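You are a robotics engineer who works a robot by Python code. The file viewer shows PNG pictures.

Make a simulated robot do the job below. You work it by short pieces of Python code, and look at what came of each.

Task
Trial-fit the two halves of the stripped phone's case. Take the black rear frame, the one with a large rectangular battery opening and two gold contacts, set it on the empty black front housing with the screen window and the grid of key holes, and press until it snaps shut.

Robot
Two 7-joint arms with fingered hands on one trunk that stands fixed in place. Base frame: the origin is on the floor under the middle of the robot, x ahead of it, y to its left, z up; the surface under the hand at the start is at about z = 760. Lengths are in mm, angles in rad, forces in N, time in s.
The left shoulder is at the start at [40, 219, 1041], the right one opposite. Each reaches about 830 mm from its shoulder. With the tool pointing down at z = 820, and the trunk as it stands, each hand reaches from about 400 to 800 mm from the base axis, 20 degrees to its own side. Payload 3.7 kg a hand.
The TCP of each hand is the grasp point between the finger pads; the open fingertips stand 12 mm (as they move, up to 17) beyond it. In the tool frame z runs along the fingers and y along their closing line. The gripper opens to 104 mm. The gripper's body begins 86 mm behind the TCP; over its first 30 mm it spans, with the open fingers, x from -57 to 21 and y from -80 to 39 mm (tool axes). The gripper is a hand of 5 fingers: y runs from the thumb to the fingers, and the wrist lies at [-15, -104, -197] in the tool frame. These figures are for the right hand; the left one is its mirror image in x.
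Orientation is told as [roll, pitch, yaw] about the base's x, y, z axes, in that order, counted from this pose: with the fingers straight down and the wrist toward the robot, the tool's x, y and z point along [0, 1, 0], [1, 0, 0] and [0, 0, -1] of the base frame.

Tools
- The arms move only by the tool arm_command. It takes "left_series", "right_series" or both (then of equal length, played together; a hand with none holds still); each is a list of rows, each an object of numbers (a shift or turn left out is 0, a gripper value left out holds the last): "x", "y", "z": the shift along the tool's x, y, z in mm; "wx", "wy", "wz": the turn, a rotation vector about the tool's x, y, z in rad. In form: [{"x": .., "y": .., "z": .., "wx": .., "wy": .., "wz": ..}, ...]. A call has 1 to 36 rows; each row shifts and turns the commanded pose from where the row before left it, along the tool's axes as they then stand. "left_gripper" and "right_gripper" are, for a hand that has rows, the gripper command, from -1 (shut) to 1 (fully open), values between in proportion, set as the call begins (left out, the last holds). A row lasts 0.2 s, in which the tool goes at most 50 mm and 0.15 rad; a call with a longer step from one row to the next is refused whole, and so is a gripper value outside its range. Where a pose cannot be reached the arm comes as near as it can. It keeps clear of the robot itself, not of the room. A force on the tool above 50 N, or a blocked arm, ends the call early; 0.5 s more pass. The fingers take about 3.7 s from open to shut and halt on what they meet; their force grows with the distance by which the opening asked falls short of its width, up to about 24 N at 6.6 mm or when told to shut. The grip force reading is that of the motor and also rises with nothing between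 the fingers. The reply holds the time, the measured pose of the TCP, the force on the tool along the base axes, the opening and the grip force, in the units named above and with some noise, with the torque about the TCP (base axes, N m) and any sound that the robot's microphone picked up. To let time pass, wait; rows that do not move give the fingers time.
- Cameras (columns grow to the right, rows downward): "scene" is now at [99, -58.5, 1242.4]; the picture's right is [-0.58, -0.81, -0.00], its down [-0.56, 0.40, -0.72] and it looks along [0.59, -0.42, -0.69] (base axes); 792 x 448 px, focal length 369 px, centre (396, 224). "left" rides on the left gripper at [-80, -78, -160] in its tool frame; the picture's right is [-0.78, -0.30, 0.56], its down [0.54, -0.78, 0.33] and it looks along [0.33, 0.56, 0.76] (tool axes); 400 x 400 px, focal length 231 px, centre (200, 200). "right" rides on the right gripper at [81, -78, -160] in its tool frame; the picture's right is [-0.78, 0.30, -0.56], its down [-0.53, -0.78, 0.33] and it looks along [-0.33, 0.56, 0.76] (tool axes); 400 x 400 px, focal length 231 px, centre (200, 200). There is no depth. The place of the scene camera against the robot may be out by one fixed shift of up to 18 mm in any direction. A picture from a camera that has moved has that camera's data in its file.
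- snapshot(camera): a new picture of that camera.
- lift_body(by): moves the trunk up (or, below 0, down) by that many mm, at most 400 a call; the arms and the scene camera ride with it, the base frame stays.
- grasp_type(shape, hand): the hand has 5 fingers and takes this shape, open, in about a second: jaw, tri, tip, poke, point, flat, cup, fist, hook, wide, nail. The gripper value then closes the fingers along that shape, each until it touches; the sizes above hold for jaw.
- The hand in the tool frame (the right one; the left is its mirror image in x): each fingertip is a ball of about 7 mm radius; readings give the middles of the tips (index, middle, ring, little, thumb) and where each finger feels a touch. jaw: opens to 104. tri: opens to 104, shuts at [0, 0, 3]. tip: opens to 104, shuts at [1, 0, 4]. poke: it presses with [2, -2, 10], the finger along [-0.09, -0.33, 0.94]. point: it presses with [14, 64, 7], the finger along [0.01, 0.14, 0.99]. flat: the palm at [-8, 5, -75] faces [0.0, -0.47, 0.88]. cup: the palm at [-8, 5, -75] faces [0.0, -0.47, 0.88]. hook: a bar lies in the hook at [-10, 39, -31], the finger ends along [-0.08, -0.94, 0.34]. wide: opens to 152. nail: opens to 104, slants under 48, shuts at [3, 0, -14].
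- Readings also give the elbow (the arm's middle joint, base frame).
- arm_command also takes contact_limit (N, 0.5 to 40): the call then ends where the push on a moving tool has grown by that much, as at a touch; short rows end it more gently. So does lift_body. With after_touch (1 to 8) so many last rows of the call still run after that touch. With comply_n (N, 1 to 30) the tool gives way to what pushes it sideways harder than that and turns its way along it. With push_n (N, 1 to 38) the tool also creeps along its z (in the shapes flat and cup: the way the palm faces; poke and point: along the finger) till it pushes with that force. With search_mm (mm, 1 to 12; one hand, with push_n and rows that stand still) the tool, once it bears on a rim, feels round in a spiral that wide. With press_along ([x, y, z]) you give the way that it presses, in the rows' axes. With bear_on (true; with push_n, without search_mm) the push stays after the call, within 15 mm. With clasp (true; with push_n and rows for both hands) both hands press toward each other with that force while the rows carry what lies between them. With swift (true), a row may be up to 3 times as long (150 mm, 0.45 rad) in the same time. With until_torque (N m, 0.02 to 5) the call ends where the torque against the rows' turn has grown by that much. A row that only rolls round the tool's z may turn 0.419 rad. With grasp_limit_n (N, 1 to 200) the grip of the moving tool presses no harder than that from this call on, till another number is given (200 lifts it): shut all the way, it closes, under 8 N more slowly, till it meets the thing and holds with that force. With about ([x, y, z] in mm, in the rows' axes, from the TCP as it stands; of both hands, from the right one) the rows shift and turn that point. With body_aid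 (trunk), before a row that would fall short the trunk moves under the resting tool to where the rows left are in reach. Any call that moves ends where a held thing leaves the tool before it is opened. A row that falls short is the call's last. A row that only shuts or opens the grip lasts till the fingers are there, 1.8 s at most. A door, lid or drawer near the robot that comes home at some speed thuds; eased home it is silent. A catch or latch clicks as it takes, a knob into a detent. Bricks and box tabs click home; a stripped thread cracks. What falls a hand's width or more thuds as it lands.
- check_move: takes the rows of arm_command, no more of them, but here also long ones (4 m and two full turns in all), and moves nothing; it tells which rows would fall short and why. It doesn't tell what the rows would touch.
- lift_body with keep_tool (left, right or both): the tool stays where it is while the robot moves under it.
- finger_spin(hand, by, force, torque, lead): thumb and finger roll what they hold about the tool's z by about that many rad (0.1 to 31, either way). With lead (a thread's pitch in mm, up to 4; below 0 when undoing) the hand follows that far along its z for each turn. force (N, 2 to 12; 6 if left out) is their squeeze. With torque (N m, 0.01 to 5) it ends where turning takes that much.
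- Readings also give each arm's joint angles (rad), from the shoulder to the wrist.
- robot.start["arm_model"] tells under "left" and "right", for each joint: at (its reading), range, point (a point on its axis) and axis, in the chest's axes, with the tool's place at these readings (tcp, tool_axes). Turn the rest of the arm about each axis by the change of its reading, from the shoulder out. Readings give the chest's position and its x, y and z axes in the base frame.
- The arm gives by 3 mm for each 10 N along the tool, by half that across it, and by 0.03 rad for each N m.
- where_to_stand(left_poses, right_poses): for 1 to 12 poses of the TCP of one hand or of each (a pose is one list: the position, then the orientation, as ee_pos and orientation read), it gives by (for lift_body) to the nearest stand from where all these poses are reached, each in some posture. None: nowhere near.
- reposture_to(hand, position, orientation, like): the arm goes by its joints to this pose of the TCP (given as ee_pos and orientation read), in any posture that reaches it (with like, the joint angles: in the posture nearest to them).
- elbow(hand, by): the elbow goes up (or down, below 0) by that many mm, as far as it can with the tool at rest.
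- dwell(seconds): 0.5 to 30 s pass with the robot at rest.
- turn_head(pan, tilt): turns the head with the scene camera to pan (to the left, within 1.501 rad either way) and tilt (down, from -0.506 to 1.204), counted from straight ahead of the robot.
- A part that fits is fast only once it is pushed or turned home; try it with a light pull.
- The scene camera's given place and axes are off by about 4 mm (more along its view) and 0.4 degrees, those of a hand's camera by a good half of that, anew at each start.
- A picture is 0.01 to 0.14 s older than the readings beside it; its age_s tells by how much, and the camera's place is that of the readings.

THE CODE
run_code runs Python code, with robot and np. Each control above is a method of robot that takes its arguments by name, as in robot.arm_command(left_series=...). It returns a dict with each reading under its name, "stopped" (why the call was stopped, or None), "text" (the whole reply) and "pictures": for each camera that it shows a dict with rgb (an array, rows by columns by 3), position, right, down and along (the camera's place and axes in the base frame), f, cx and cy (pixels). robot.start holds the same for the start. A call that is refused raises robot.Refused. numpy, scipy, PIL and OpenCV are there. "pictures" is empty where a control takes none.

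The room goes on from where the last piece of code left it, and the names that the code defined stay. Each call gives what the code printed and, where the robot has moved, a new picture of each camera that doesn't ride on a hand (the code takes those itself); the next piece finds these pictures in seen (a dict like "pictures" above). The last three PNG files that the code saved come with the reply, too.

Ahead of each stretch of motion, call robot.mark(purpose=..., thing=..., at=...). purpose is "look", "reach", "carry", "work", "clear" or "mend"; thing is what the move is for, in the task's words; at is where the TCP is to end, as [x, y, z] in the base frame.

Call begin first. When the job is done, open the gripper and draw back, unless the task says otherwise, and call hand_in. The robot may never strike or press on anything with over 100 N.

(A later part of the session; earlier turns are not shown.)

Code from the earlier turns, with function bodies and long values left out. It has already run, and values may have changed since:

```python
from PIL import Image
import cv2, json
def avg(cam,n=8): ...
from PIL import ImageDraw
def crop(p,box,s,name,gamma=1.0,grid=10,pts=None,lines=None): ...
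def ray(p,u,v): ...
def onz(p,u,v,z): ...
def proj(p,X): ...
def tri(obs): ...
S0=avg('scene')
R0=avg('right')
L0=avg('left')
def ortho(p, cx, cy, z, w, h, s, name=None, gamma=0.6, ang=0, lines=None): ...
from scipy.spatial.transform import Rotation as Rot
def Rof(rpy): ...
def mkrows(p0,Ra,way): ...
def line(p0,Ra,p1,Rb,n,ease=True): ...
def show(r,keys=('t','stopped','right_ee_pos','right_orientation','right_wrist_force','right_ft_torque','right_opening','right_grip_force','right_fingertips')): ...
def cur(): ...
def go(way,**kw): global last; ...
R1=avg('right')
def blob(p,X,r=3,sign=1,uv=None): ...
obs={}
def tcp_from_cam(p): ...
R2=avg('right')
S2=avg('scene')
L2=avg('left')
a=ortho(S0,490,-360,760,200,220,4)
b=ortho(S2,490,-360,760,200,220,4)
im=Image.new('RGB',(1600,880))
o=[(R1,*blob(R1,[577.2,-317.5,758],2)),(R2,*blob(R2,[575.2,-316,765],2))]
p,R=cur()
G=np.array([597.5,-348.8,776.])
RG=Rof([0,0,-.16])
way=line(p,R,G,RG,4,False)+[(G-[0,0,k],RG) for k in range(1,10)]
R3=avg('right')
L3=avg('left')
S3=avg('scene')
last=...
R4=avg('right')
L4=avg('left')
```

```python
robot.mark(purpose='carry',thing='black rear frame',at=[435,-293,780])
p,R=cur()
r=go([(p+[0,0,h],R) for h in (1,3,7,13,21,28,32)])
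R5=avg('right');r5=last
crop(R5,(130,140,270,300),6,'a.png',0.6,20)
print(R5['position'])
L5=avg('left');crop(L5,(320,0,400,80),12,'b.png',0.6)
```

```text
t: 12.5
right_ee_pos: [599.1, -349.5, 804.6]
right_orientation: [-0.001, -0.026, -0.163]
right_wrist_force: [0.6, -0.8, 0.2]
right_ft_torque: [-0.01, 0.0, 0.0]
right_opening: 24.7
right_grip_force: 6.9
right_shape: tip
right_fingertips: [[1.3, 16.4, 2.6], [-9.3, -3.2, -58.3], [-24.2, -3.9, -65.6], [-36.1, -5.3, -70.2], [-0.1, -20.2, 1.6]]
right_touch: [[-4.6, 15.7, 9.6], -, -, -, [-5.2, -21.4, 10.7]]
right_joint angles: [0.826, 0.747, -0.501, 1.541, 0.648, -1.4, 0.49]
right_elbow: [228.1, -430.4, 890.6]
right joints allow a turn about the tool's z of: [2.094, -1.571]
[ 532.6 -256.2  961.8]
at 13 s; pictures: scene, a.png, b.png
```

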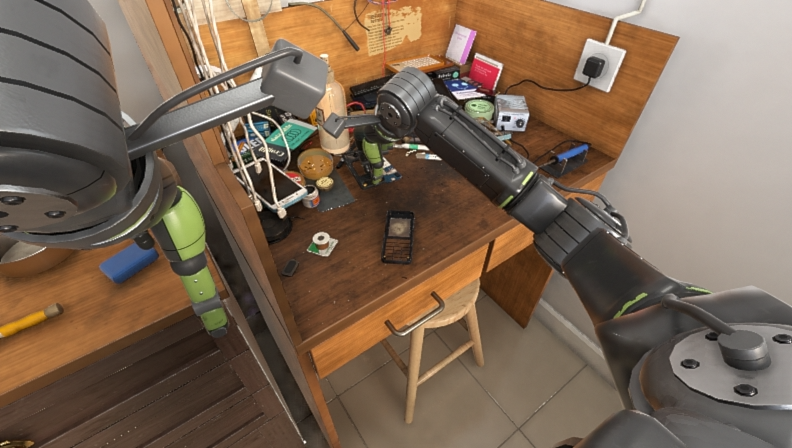

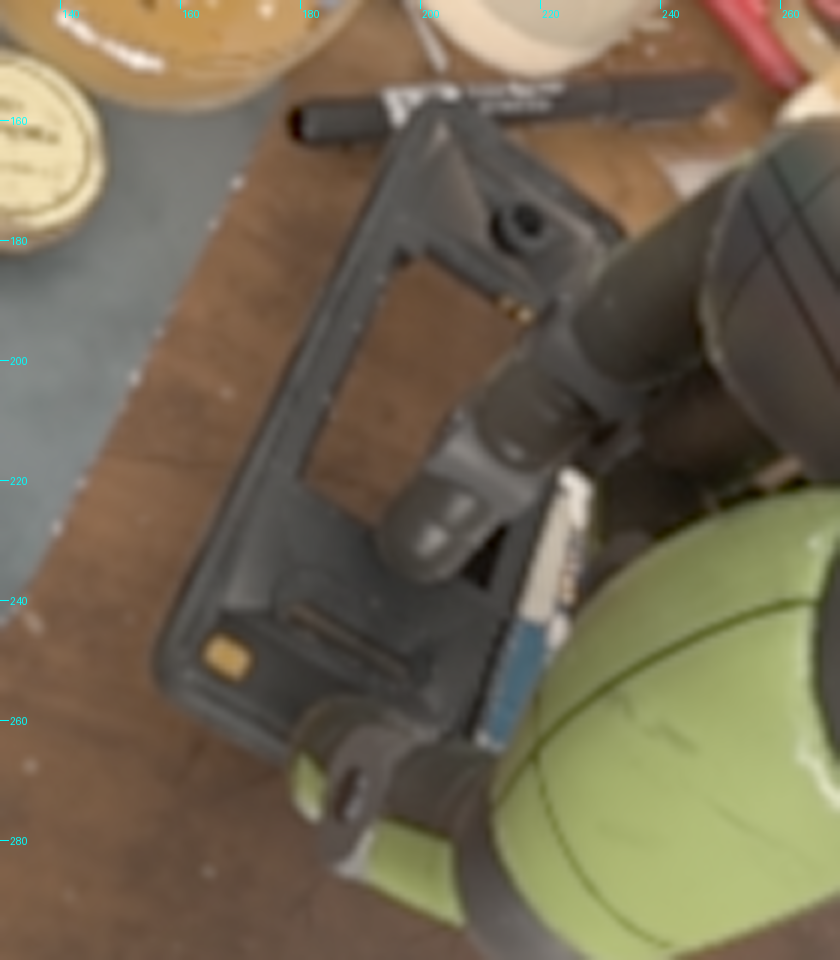

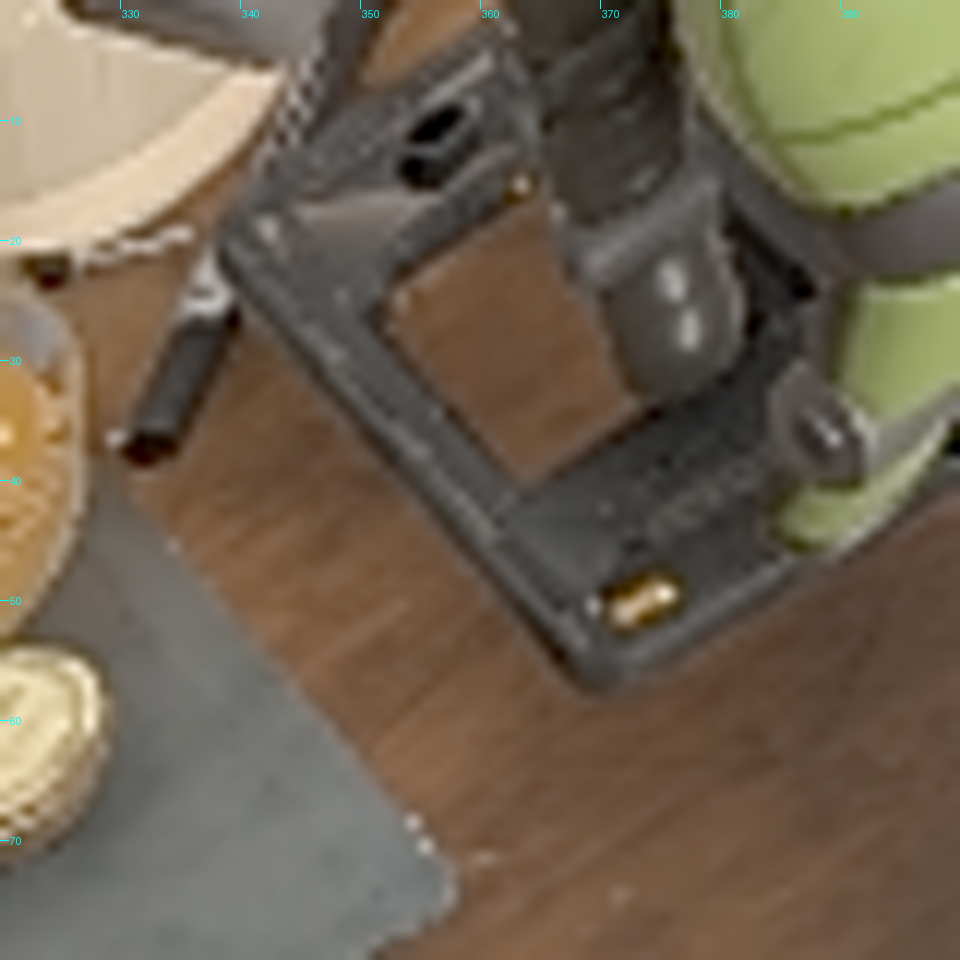

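```python
from scipy.optimize import least_squares
from scipy.ndimage import map_coordinates
from scipy.spatial import ConvexHull
S5=avg('scene')
def camR(p):
    M=np.stack([p['right'],p['down'],p['along']],1);U,_,Vt=np.linalg.svd(M);return U@Vt
def adj(p,d):
    q=dict(p);M=Rot.from_rotvec(d[3:]).as_matrix()@camR(p);q['position']=np.array(p['position'])+d[:3];q['right'],q['down'],q['along']=M.T;return q
X0,Y0,NS=380,-520,1.5
def deskmap(p):
    xs=X0+np.arange(int(340*NS))/NS;ys=Y0+np.arange(int(380*NS))/NS
    X=np.stack(list(np.meshgrid(xs,ys,indexing='ij'))+[np.full((len(xs),len(ys)),760.)],-1)
    uv=(proj(p,X)-.5).astype(np.float32)
    a=cv2.remap(np.asarray(p['rgb'],np.float32),uv[...,0],uv[...,1],cv2.INTER_CUBIC)
    b=cv2.GaussianBlur(a,(0,0),1.5)
    m=((b[...,0]>1.25*b[...,2])&(b[...,0]>1.18*b[...,1])&(b[...,0]>50)&(b[...,0]<175)&((X-p['position'])@p['along']>0)).astype(np.uint8)
    m=cv2.morphologyEx(m,cv2.MORPH_CLOSE,np.ones((5,5)))
    g=np.log(np.clip(a.mean(-1),5,None));g=cv2.GaussianBlur(g,(0,0),1.2)-cv2.GaussianBlur(g,(0,0),4)
    return g,cv2.erode(m,np.ones((13,13)))
def match(pa,pb,sr=8,h=14,thr=.7):
    ga,ma=deskmap(pa);gb,mb=deskmap(pb);out=[]
    for i in range(h+sr,ga.shape[0]-h-sr,12):
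        for j in range(h+sr,ga.shape[1]-h-sr,12):
            if ma[i-h:i+h+1,j-h:j+h+1].all() and mb[i-h:i+h+1,j-h:j+h+1].all():
                c=cv2.matchTemplate(gb[i-h-sr:i+h+sr+1,j-h-sr:j+h+sr+1],ga[i-h:i+h+1,j-h:j+h+1],cv2.TM_CCOEFF_NORMED)
                a,b=np.unravel_index(c.argmax(),c.shape)
                if c.max()>thr and 0<a<2*sr and 0<b<2*sr:
                    H=np.array([[c[a+1,b]+c[a-1,b]-2*c[a,b],(c[a+1,b+1]+c[a-1,b-1]-c[a+1,b-1]-c[a-1,b+1])/4],[0,c[a,b+1]+c[a,b-1]-2*c[a,b]]]);H[1,0]=H[0,1]
                    if np.linalg.eigvalsh(H).max()>-0.03: continue
                    d=-np.linalg.solve(H,[(c[a+1,b]-c[a-1,b])/2,(c[a,b+1]-c[a,b-1])/2])
                    A=np.array([X0+i/NS,Y0+j/NS,760]);B=A+[(a-sr+d[0])/NS,(b-sr+d[1])/NS,0]
                    out.append((A,proj(pb,B),proj(pa,A)))
    return out
def refine(p,refs,sp=1.5,sr_=0.003,d0=None,**kw):
    if d0 is not None: p=adj(p,np.r_[d0,0,0,0])
    ms=sum([match(q,p,**kw) for q in refs],[])
    A=np.array([m[0] for m in ms]);uv=np.array([m[1] for m in ms])
    f=lambda d:np.r_[((proj(adj(p,d),A)-uv)/.3).ravel(),d[:3]/sp,d[3:]/sr_]
    s=least_squares(f,np.zeros(6),loss='soft_l1',x_scale=[1,1,1,.003,.003,.003])
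    print(len(ms),s.x[:3],s.x[3:]*1000,'med px',np.median(np.abs(s.fun[:-6]))*.3)
    return adj(p,s.x)
c3=adj(R3,np.array([0,0,-1.2,0,0,0]))
c2=refine(R2,[c3]);c1=refine(R1,[c3,c2]);c4=refine(R4,[c3,c2]);c5=refine(R5,[c3,c2,c1]);c0=refine(R0,[c1,c2])
l0=refine(L0,[c2,c1,c3],sp=3,sr_=.005,sr=12,thr=.6);l4=refine(L4,[l0],sp=3,sr_=.005,sr=12);l5=refine(L5,[l0],sp=3,sr_=.005,sr=12)
s0=refine(S0,[c1,c2,c0],sp=8,sr_=.007,d0=[-10,12,0],thr=.6);dS=s0['position']-S0['position']
s2=refine(S2,[s0],sp=3,sr_=.007,d0=dS);s5=refine(S5,[s0],sp=3,sr_=.007,d0=dS)
crop(S5,(330,135,400,200),13,'a.png',0.6)
```

```text
129 [ 0.276 -0.526 -0.842] [-0.542  0.215  0.035] med px 0.022767823779133778
140 [ 1.323 -0.206 -1.47 ] [-2.027  1.366 -1.166] med px 0.02681200298277986
252 [-0.236 -0.051 -0.686] [-0.183  3.05  -0.888] med px 0.031115376186647836
341 [-0.441  0.414 -1.373] [-0.346  1.899  1.844] med px 0.03734576494909447
347 [ 0.931  2.403 -3.877] [-2.508  0.394 -1.666] med px 0.03495729412696846
176 [ 2.3   -4.661 -0.746] [-1.761 -3.367  0.171] med px 0.02895215533968809
226 [ 2.532 -3.705 -0.395] [-1.527 -3.723  1.232] med px 0.03057350408865034
229 [ 2.539 -3.695 -0.327] [-1.433 -3.506  1.218] med px 0.02603703143454794
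569 [ 19.682 -12.566 -15.713] [1.443 7.465 0.563] med px 0.04609674762467365
49 [-1.554 -0.254 -0.687] [1.849 4.358 0.784] med px 0.02105492252098884
47 [-1.585 -0.302 -0.636] [2.001 4.32  0.774] med px 0.021888682636330262
at 13 s; pictures: a.png
```

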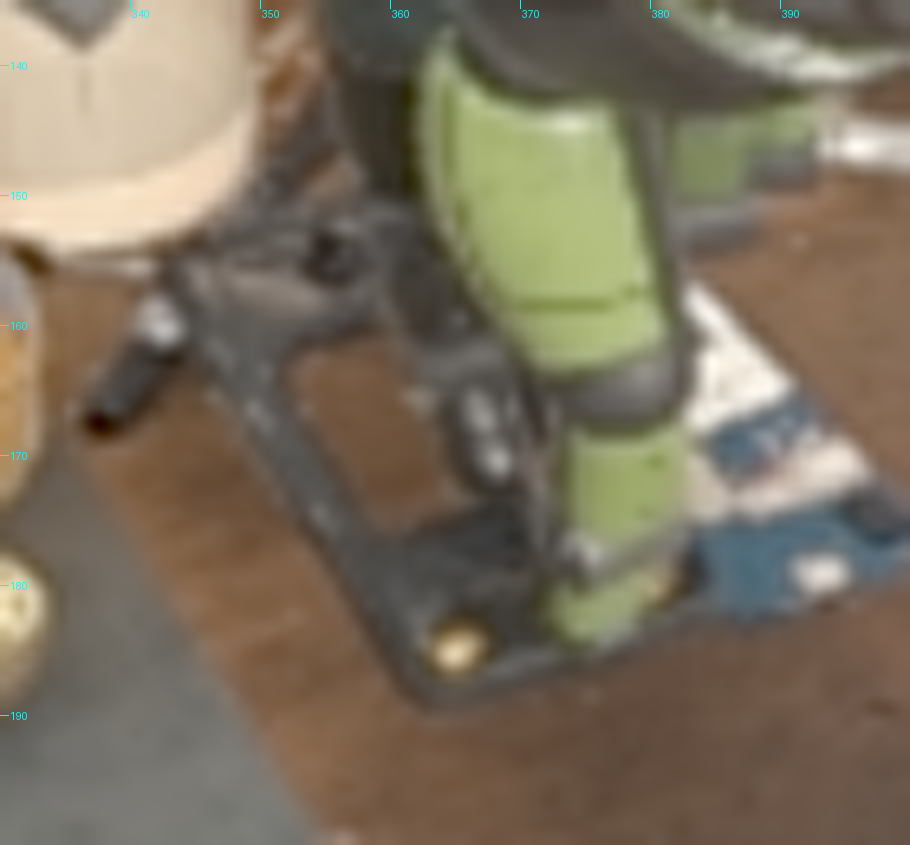

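```python
def strip(ims,name):
    W=sum(i.width for i in ims);im=Image.new('RGB',(W,ims[0].height));x=0
    for i in ims: im.paste(i,(x,0));x+=i.width
    im.save(name)
def gold(p,X,r=6):
    u,v=proj(p,X);a=np.asarray(p['rgb'],float);g=a[...,0]-a[...,2]*0.7
    for it in range(3):
        i,j=int(v),int(u);w=g[i-r:i+r+1,j-r:j+r+1].copy();yy,xx=np.mgrid[i-r:i+r+1,j-r:j+r+1]
        w[(xx+.5-u)**2+(yy+.5-v)**2>r*r]=0
        w=np.clip(w-.5*w.max(),0,.25*w.max());u,v=(w*xx).sum()/w.sum()+.5,(w*yy).sum()/w.sum()+.5
    return u,v
g1X=tri([(c,*gold(c,[589.6,-330.8,766],5)) for c in (c0,c1,c2,c3,l0,s0)]);print(g1X)
g2X=tri([(c,*gold(c,[584.5,-362.3,766],4)) for c in (c0,c1,c2,c3,l0,s0)]);print(g2X)
print(tri([(c4,*gold(c4,g1X[0],5)),(l4,*gold(l4,g1X[0],5))]))
print(tri([(c,*gold(c,[589,-330.8,794],5)) for c in (c5,l5,s5)]))
A0=np.radians(-9.2)
strip([ortho(c,640,-355,766,70,140,6,ang=A0) for c in (c1,c2,l0,s0)],'a.png')
strip([ortho(c,640,-355,794,70,140,6,ang=A0) for c in (c5,l5,s5)],'b.png')
strip([ortho(c,490,-370,767,70,140,6,ang=np.radians(-39.3)) for c in (c0,c1,s0)]+[ortho(s2,468,-319,767,70,140,6,ang=np.radians(-39.3))],'c.png')
```

```text
(array([ 589.457, -331.195,  765.844]), [array([-0.02,  0.07]), array([ 0.03, -0.  ]), array([0.07, 0.16]), array([0.09, 0.  ]), array([-0.18,  0.03]), array([-0.02, -0.  ])])
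(array([ 584.414, -362.344,  765.897]), [array([-0.05, -0.14]), array([-0.05, -0.09]), array([ 0.17, -0.1 ]), array([0.04, 0.  ]), array([-0.05, -0.05]), array([0.21, 0.19])])
(array([ 588.15 , -330.444,  766.09 ]), [array([-0.02, -0.01]), array([ 0.01, -0.01])])
(array([ 590.226, -330.542,  791.266]), [array([0.14, 0.1 ]), array([-0.1 ,  0.04]), array([0.  , 0.02])])
at 13 s; pictures: a.png, b.png, c.png
```

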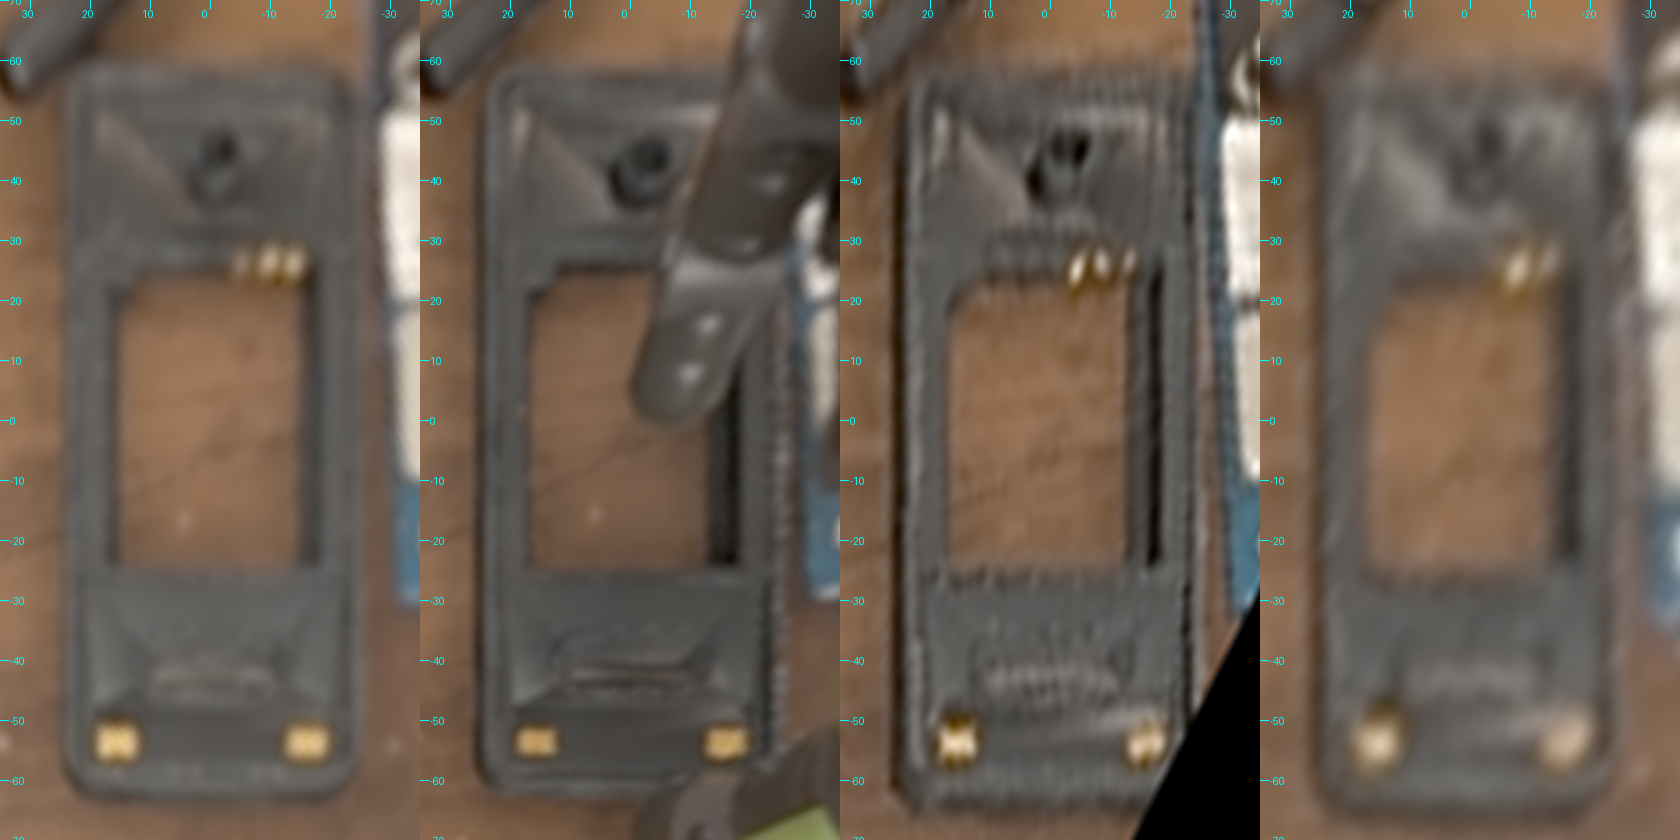

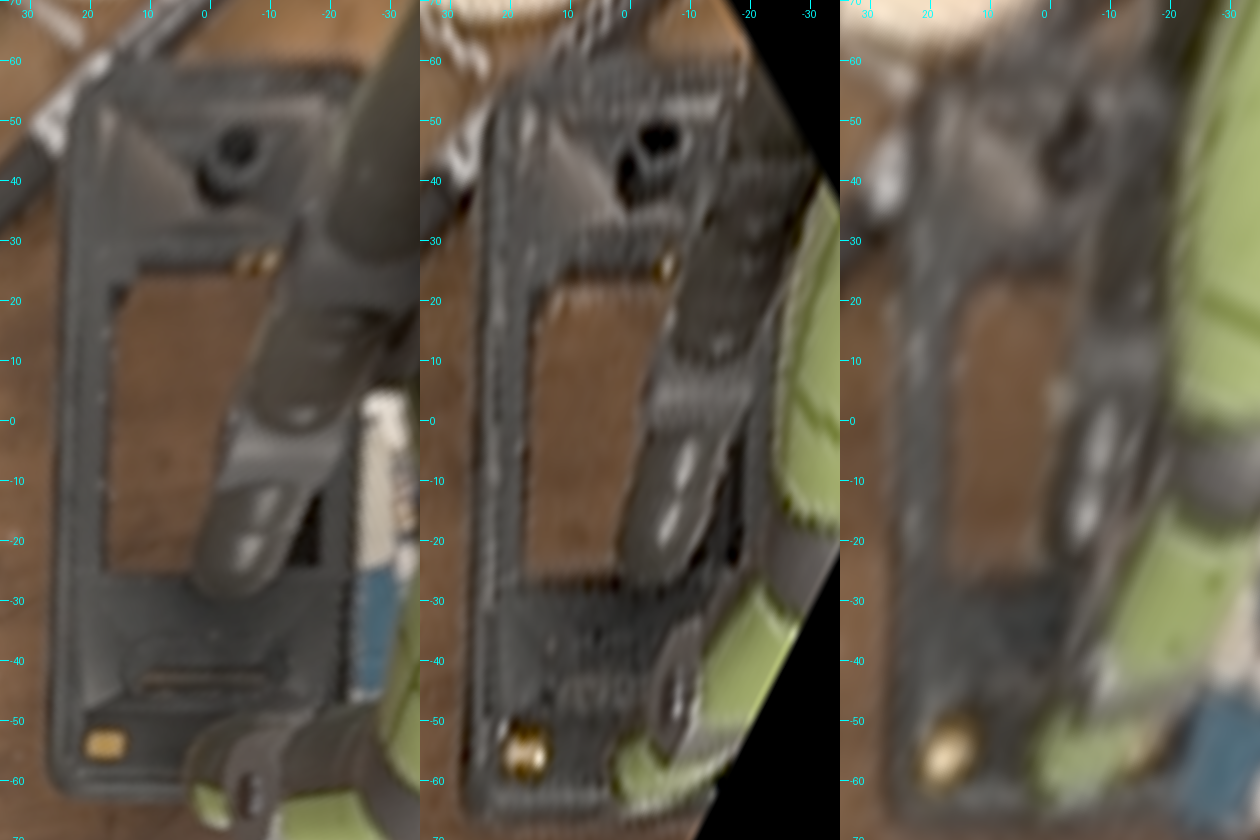

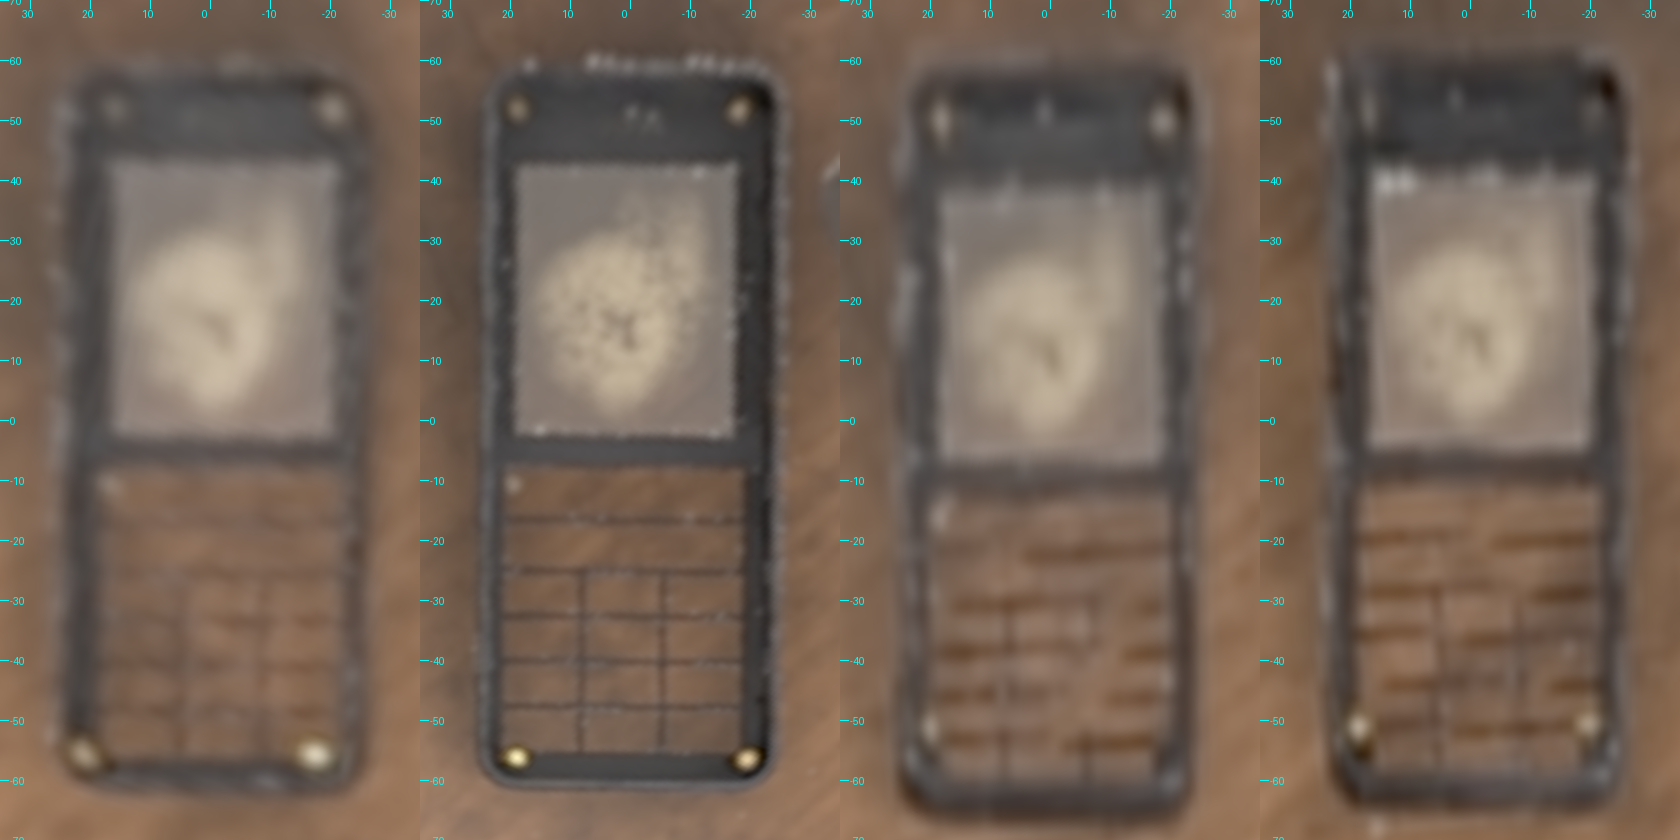

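```python
def rrect(L,W,r,step=2.):
    P=[];N=[]
    for s in (1,-1):
        for a in np.linspace(-1,1,52): P.append([a*(L/2-r),s*W/2]);N.append([0,s])
        for b in np.linspace(-1,1,20): P.append([s*L/2,b*(W/2-r)]);N.append([s,0])
    for sa in (1,-1):
        for sb in (1,-1):
            for t in np.radians([18,36,54,72]):
                n=[sa*np.cos(t),sb*np.sin(t)];P.append([sa*(L/2-r)+r*n[0],sb*(W/2-r)+r*n[1]]);N.append(n)
    return np.array(P),np.array(N,float)
def hole(a0,a1,b,m=3,top=(-1,1),n=20):
    P=[];N=[]
    for s in (1,-1):
        for a in np.linspace(a0+m,a1-m-4,n): P.append([a,s*b]);N.append([0,-s])
    for t in np.linspace(-1,1,14): P.append([a0,t*(b-m)]);N.append([1,0])
    for t in np.linspace(*top,8): P.append([a1,t*(b-m)]);N.append([-1,0])
    return np.array(P),np.array(N,float)
def poseR(x): return Rot.from_euler('xyz',x[3:6]).as_matrix()
def sil(c,x,parts,fix=None):
    R=poseR(x);cl=R.T@(c['position']-x[:3]);PP=[];NN=[]
    for P,N,zb,zt in parts:
        vis=((cl[:2]-P)*N).sum(1)>0
        PP.append(np.c_[P,np.where(vis,zb,zt)]);NN.append(np.c_[N,0*N[:,0]])
    P=np.vstack(PP);N=np.vstack(NN);T=np.c_[-N[:,1],N[:,0],N[:,2]]
    uv=proj(c,P@R.T+x[:3]);t=proj(c,(P+T*.1)@R.T+x[:3])-uv;n0=proj(c,(P+N*.1)@R.T+x[:3])-uv
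    n=np.c_[-t[:,1],t[:,0]];n/=np.linalg.norm(n,axis=1)[:,None];n*=np.sign((n*n0).sum(1))[:,None]
    return uv,n
def edges(c,uv,n,sr=2.5,brown=True,mask=None,minc=18):
    a=np.asarray(c['rgb'],float);ts=np.arange(-sr-2.5,sr+2.51,.1);out=np.full(uv.shape,np.nan)
    br=np.broadcast_to(brown,len(uv))
    for i in range(len(uv)):
        q=uv[i]+ts[:,None]*n[i]-.5
        if q.min()<0 or q[:,0].max()>a.shape[1]-1 or q[:,1].max()>a.shape[0]-1: continue
        if mask is not None and mask[int(uv[i,1]),int(uv[i,0])]: continue
        pr=cv2.remap(a.astype(np.float32),q[None,:,0].astype(np.float32),q[None,:,1].astype(np.float32),cv2.INTER_CUBIC)[0]
        g=pr[:,0];d=g[10:]-g[:-10];k=20+d[20:-20].argmax()+5
        if k<=25 or k>=len(ts)-26: continue
        lo,hi=pr[k-22],pr[k+22]
        if hi[0]-lo[0]<minc or lo[0]>1.3*lo[2]+4 or lo[0]>70: continue
        if br[i] and not(hi[0]>1.3*hi[2] and hi[0]>1.15*hi[1]): continue
        if hi[1]>hi[0]*1.03: continue
        seg=g[k-22:k+23];m=(lo[0]+hi[0])/2;j=np.where((seg[:-1]<m)&(seg[1:]>=m))[0]
        if len(j)!=1: continue
        j=j[0];out[i]=uv[i]+n[i]*(ts[k-22+j]+.1*(m-seg[j])/(seg[j+1]-seg[j]))
    return out
def fparts(m):
    L,W,r,h,a0,a1,b,ho,zb=m
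    return [(*rrect(L,W,r),zb,h),(*hole(a0,a1,b,top=(-0.0,.55)),0.,ho)]
def fit(cams,v0,mk,prior=None,its=4,sr=2.5,extra=None,brown=True,masks=None,verbose=True):
    v=np.array(v0,float)
    for it in range(its):
        E=[]
        for k,c in enumerate(cams):
            uv,n=sil(c,*mk(v));E.append(edges(c,uv,n,sr if it<2 else 1.5,brown,None if masks is None else masks[k]))
        def f(v):
            o=[]
            for c,e in zip(cams,E):
                uv,n=sil(c,*mk(v));d=((uv-e)*n).sum(1);o.append(d[~np.isnan(e[:,0])]/.25)
            if prior is not None: o.append((v-v0)/prior)
            if extra is not None: o.append(extra(v))
            return np.concatenate(o)
        s=least_squares(f,v,loss='soft_l1',x_scale='jac');v=s.x
    sd=np.sqrt(np.diag(np.linalg.pinv(s.jac.T@s.jac)))
    if verbose: print('n',[int((~np.isnan(e[:,0])).sum()) for e in E],'med',round(np.median(abs(s.fun))*.25,3),'\n v',v,'\n sd',sd)
    return v,E
def overlay(c,sets,s=6,pad=8,E=None):
    uvs=[sil(c,*m)[0] for m,_ in sets];al=np.vstack(uvs)
    x0,y0=np.maximum(al.min(0)-pad,0).astype(int);x1,y1=np.minimum(al.max(0)+pad,c['rgb'].shape[1::-1]).astype(int)
    s=max(2,int(760/(y1-y0)))
    crop(c,(x0,y0,x1,y1),s,'/tmp/_o.bmp',.6,0);im=Image.open('/tmp/_o.bmp').convert('RGB');d=ImageDraw.Draw(im)
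    for uv,(_,col) in zip(uvs,sets):
        for u,v in uv: X,Y=(u-x0)*s,(v-y0)*s;d.ellipse([X-1,Y-1,X+1,Y+1],fill=col)
    if E is not None:
        for u,v in E[~np.isnan(E[:,0])]: X,Y=(u-x0)*s,(v-y0)*s;d.ellipse([X-1,Y-1,X+1,Y+1],fill=(0,255,0))
    o=Image.new('RGB',(im.width,770));o.paste(im,(0,0));return o
mk=lambda v:(np.r_[v[0],v[1],760,0,0,v[2]],fparts(v[3:]))
cams=[c0,c1,c2,c3,l0,s0]
vF,E=fit(cams,np.array([638.8,-354.8,A0,118.5,47,5,5.5,-24,27.5,17.5,6,0]),mk,prior=np.array([9,9,1,5,5,2,2,3,3,3,2,1]))
strip([overlay(cams[i],[(mk(vF),(255,0,0))],E=E[i]) for i in (1,3,4)],'a.png')
def hparts(m):
    L,W,r,h,zb=m[:5]
    return [(*rrect(L,W,r),zb,h)]
mkH=lambda v:(np.r_[v[0],v[1],760,0,0,v[2]],hparts(v[3:]))
camsH=[c0,c1,s0]
vH,E=fit(camsH,np.array([489.5,-369.5,np.radians(-39.4),119.5,49,6,7.5,0]),mkH,prior=np.array([9,9,1,5,5,2,3,1]))
strip([overlay(camsH[i],[(mkH(vH),(255,0,0))],E=E[i]) for i in (1,2)],'b.png')
```

```text
n [170, 160, 124, 108, 129, 146] med 0.186 
 v [ 639.241 -355.287   -0.162  123.636   50.311    8.866    3.942  -21.709
   28.679   15.218    2.777    0.646] 
 sd [0.096 0.048 0.001 0.288 0.132 0.307 0.178 0.199 0.13  0.052 0.24  0.181]
n [115, 103, 97] med 0.259 
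 v [ 489.009 -369.077   -0.695  120.751   49.898    6.642    4.802    0.186] 
 sd [0.084 0.073 0.001 0.211 0.162 0.302 0.297 0.172]
at 13 s; pictures: a.png, b.png
```

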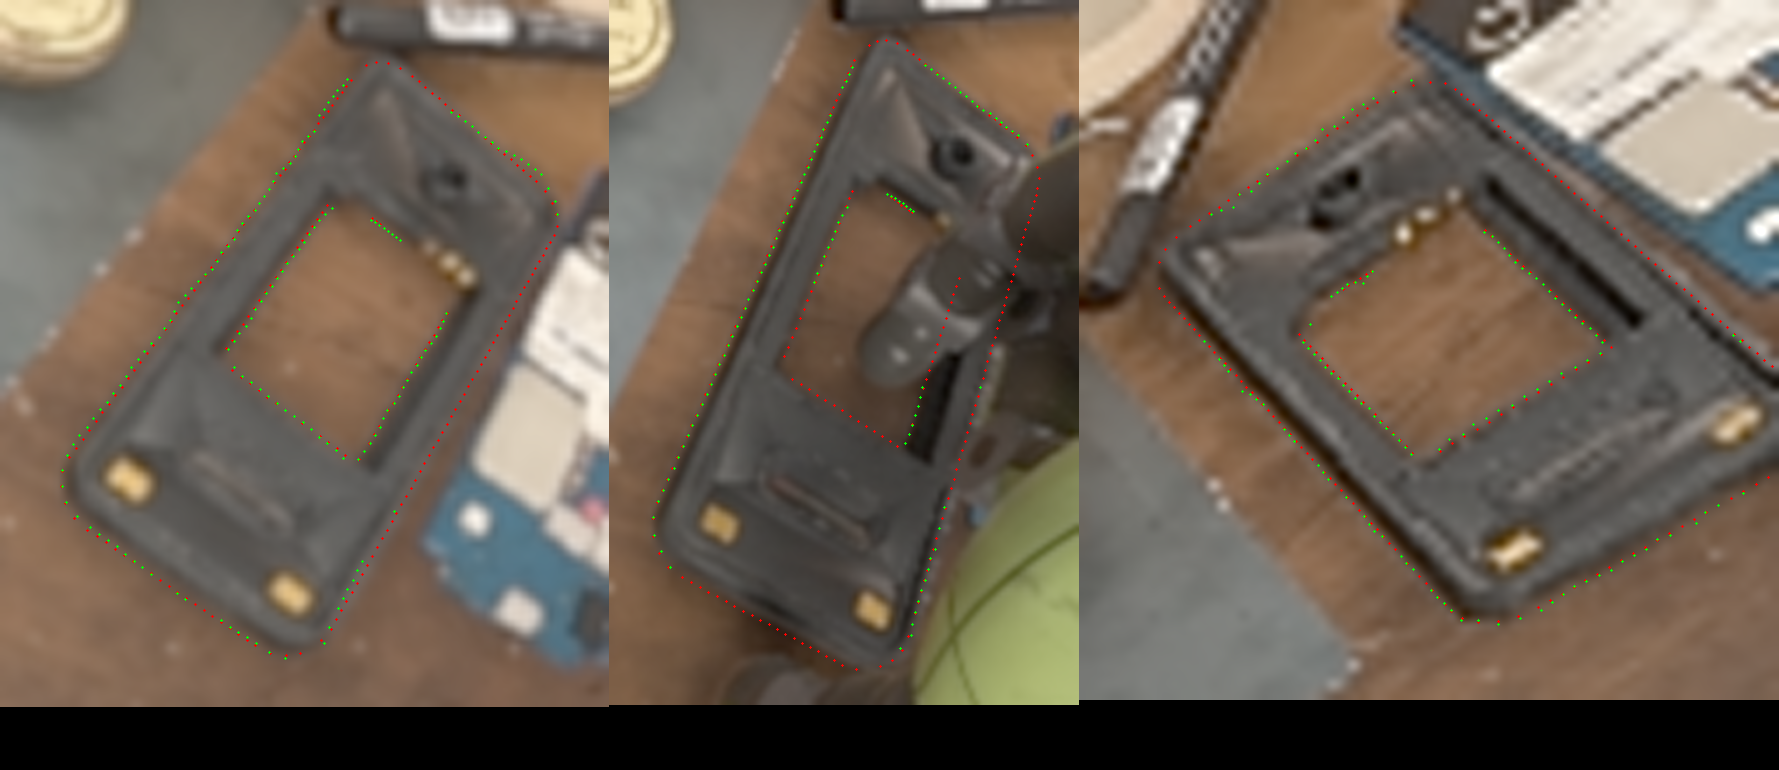

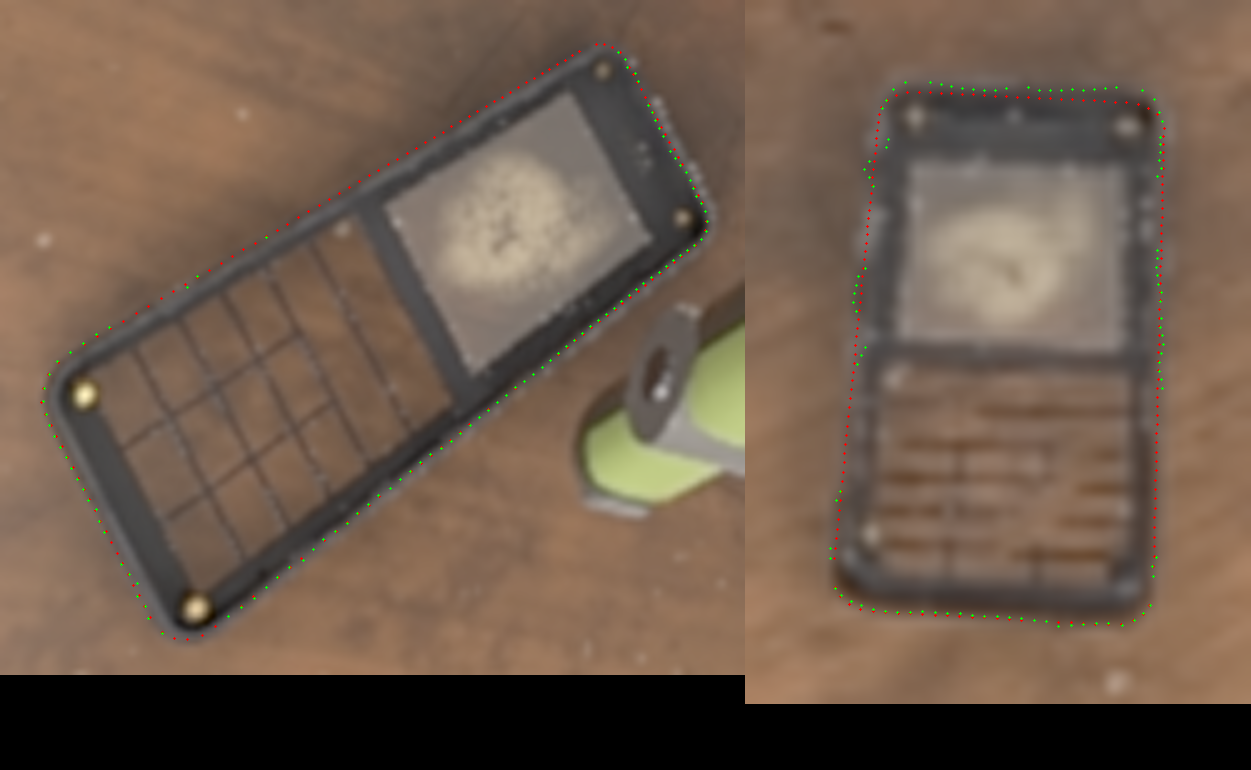

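```python
import inspect
USEY=True
def edges(c,uv,n,sr=2.5,brown=True,mask=None,minc=9):
    a=np.asarray(c['rgb'],np.float32);ts=np.arange(-sr-2.5,sr+2.51,.1);out=np.full(uv.shape,np.nan)
    br=np.broadcast_to(brown,len(uv))
    for i in range(len(uv)):
        q=uv[i]+ts[:,None]*n[i]-.5
        if q.min()<0 or q[:,0].max()>a.shape[1]-1 or q[:,1].max()>a.shape[0]-1: continue
        if mask is not None and mask[int(uv[i,1]),int(uv[i,0])]: continue
        t=np.array([-n[i,1],n[i,0]])
        pr=np.mean([cv2.remap(a,(q+k*t)[None,:,0].astype(np.float32),(q+k*t)[None,:,1].astype(np.float32),cv2.INTER_CUBIC)[0] for k in (-1,0,1)],0)
        g=pr@[.299,.587,.114];d=(g[10:]-g[:-10])+(pr[10:,0]-pr[:-10,0]-pr[10:,2]+pr[:-10,2]);k=20+d[20:-20].argmax()+5
        if k<=25 or k>=len(ts)-26: continue
        lo,hi=pr[k-24],pr[k+24]
        if g[k+13]-g[k-13]<minc or lo[0]>1.3*lo[2]+4 or lo[0]>70: continue
        if br[i] and not(hi[0]>1.3*hi[2] and hi[0]>1.15*hi[1]): continue
        if hi[1]>hi[0]*1.03: continue
        seg=g[k-13:k+14];m=(seg[0]+seg[-1])/2;j=np.where((seg[:-1]<m)&(seg[1:]>=m))[0]
        if len(j)!=1: continue
        j=j[0];out[i]=uv[i]+n[i]*(ts[k-13+j]+.1*(m-seg[j])/(seg[j+1]-seg[j]))
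    return out
vF,E=fit(cams,np.array([638.8,-354.8,A0,120,48,6,5.5,-24,27.5,17.5,6,0]),mk,prior=np.array([9,9,1,5,5,2,2,3,3,3,2,1]))
strip([overlay(cams[i],[(mk(vF),(255,0,0))],E=E[i]) for i in (1,3,4)],'a.png')
vH,E=fit(camsH,np.array([489.5,-369.5,np.radians(-39.4),119.5,49,6,7.5,0]),mkH,prior=np.array([9,9,1,5,5,2,3,1]))
xF0=mk(vF)[0];FP=fparts(vF[3:])
g1L=poseR(xF0).T@(g1X[0]-xF0[:3]);g2L=poseR(xF0).T@(g2X[0]-xF0[:3]);print(g1L,g2L)
cs=[c5,l5,s5];go1=[gold(c,[590.2,-330.5,791.3],5) for c in cs]
ex=lambda v:np.concatenate([(proj(c,poseR(v)@g1L+v[:3])-o)/.08 for c,o in zip(cs,go1)])
x5,E=fit(cs,np.array([640,-356,793.5,-.1,-.02,-.17]),lambda v:(v,FP),extra=ex,brown=False)
strip([overlay(c,[((x5,FP),(255,0,0))],E=e) for c,e in zip(cs,E)],'b.png')
```

```text
n [151, 136, 137, 120, 167, 155] med 0.151 
 v [ 639.136 -355.195   -0.163  123.274   49.803    8.311    4.077  -21.693
   29.185   15.304    3.021    1.003] 
 sd [0.093 0.049 0.001 0.354 0.169 0.312 0.194 0.201 0.127 0.048 0.223 0.221]
n [126, 127, 109] med 0.2 
 v [ 487.696 -368.841   -0.694  118.612   46.455    4.941    8.497    0.437] 
 sd [0.053 0.062 0.001 0.153 0.099 0.235 0.207 0.158]
[-52.916  15.618   5.844] [-52.836 -15.937   5.897]
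n [75, 89, 63] med 0.246 
 v [ 638.19  -355.559  790.821   -0.2     -0.008   -0.19 ] 
 sd [0.308 0.181 0.36  0.012 0.003 0.002]
at 13 s; pictures: a.png, b.png
```

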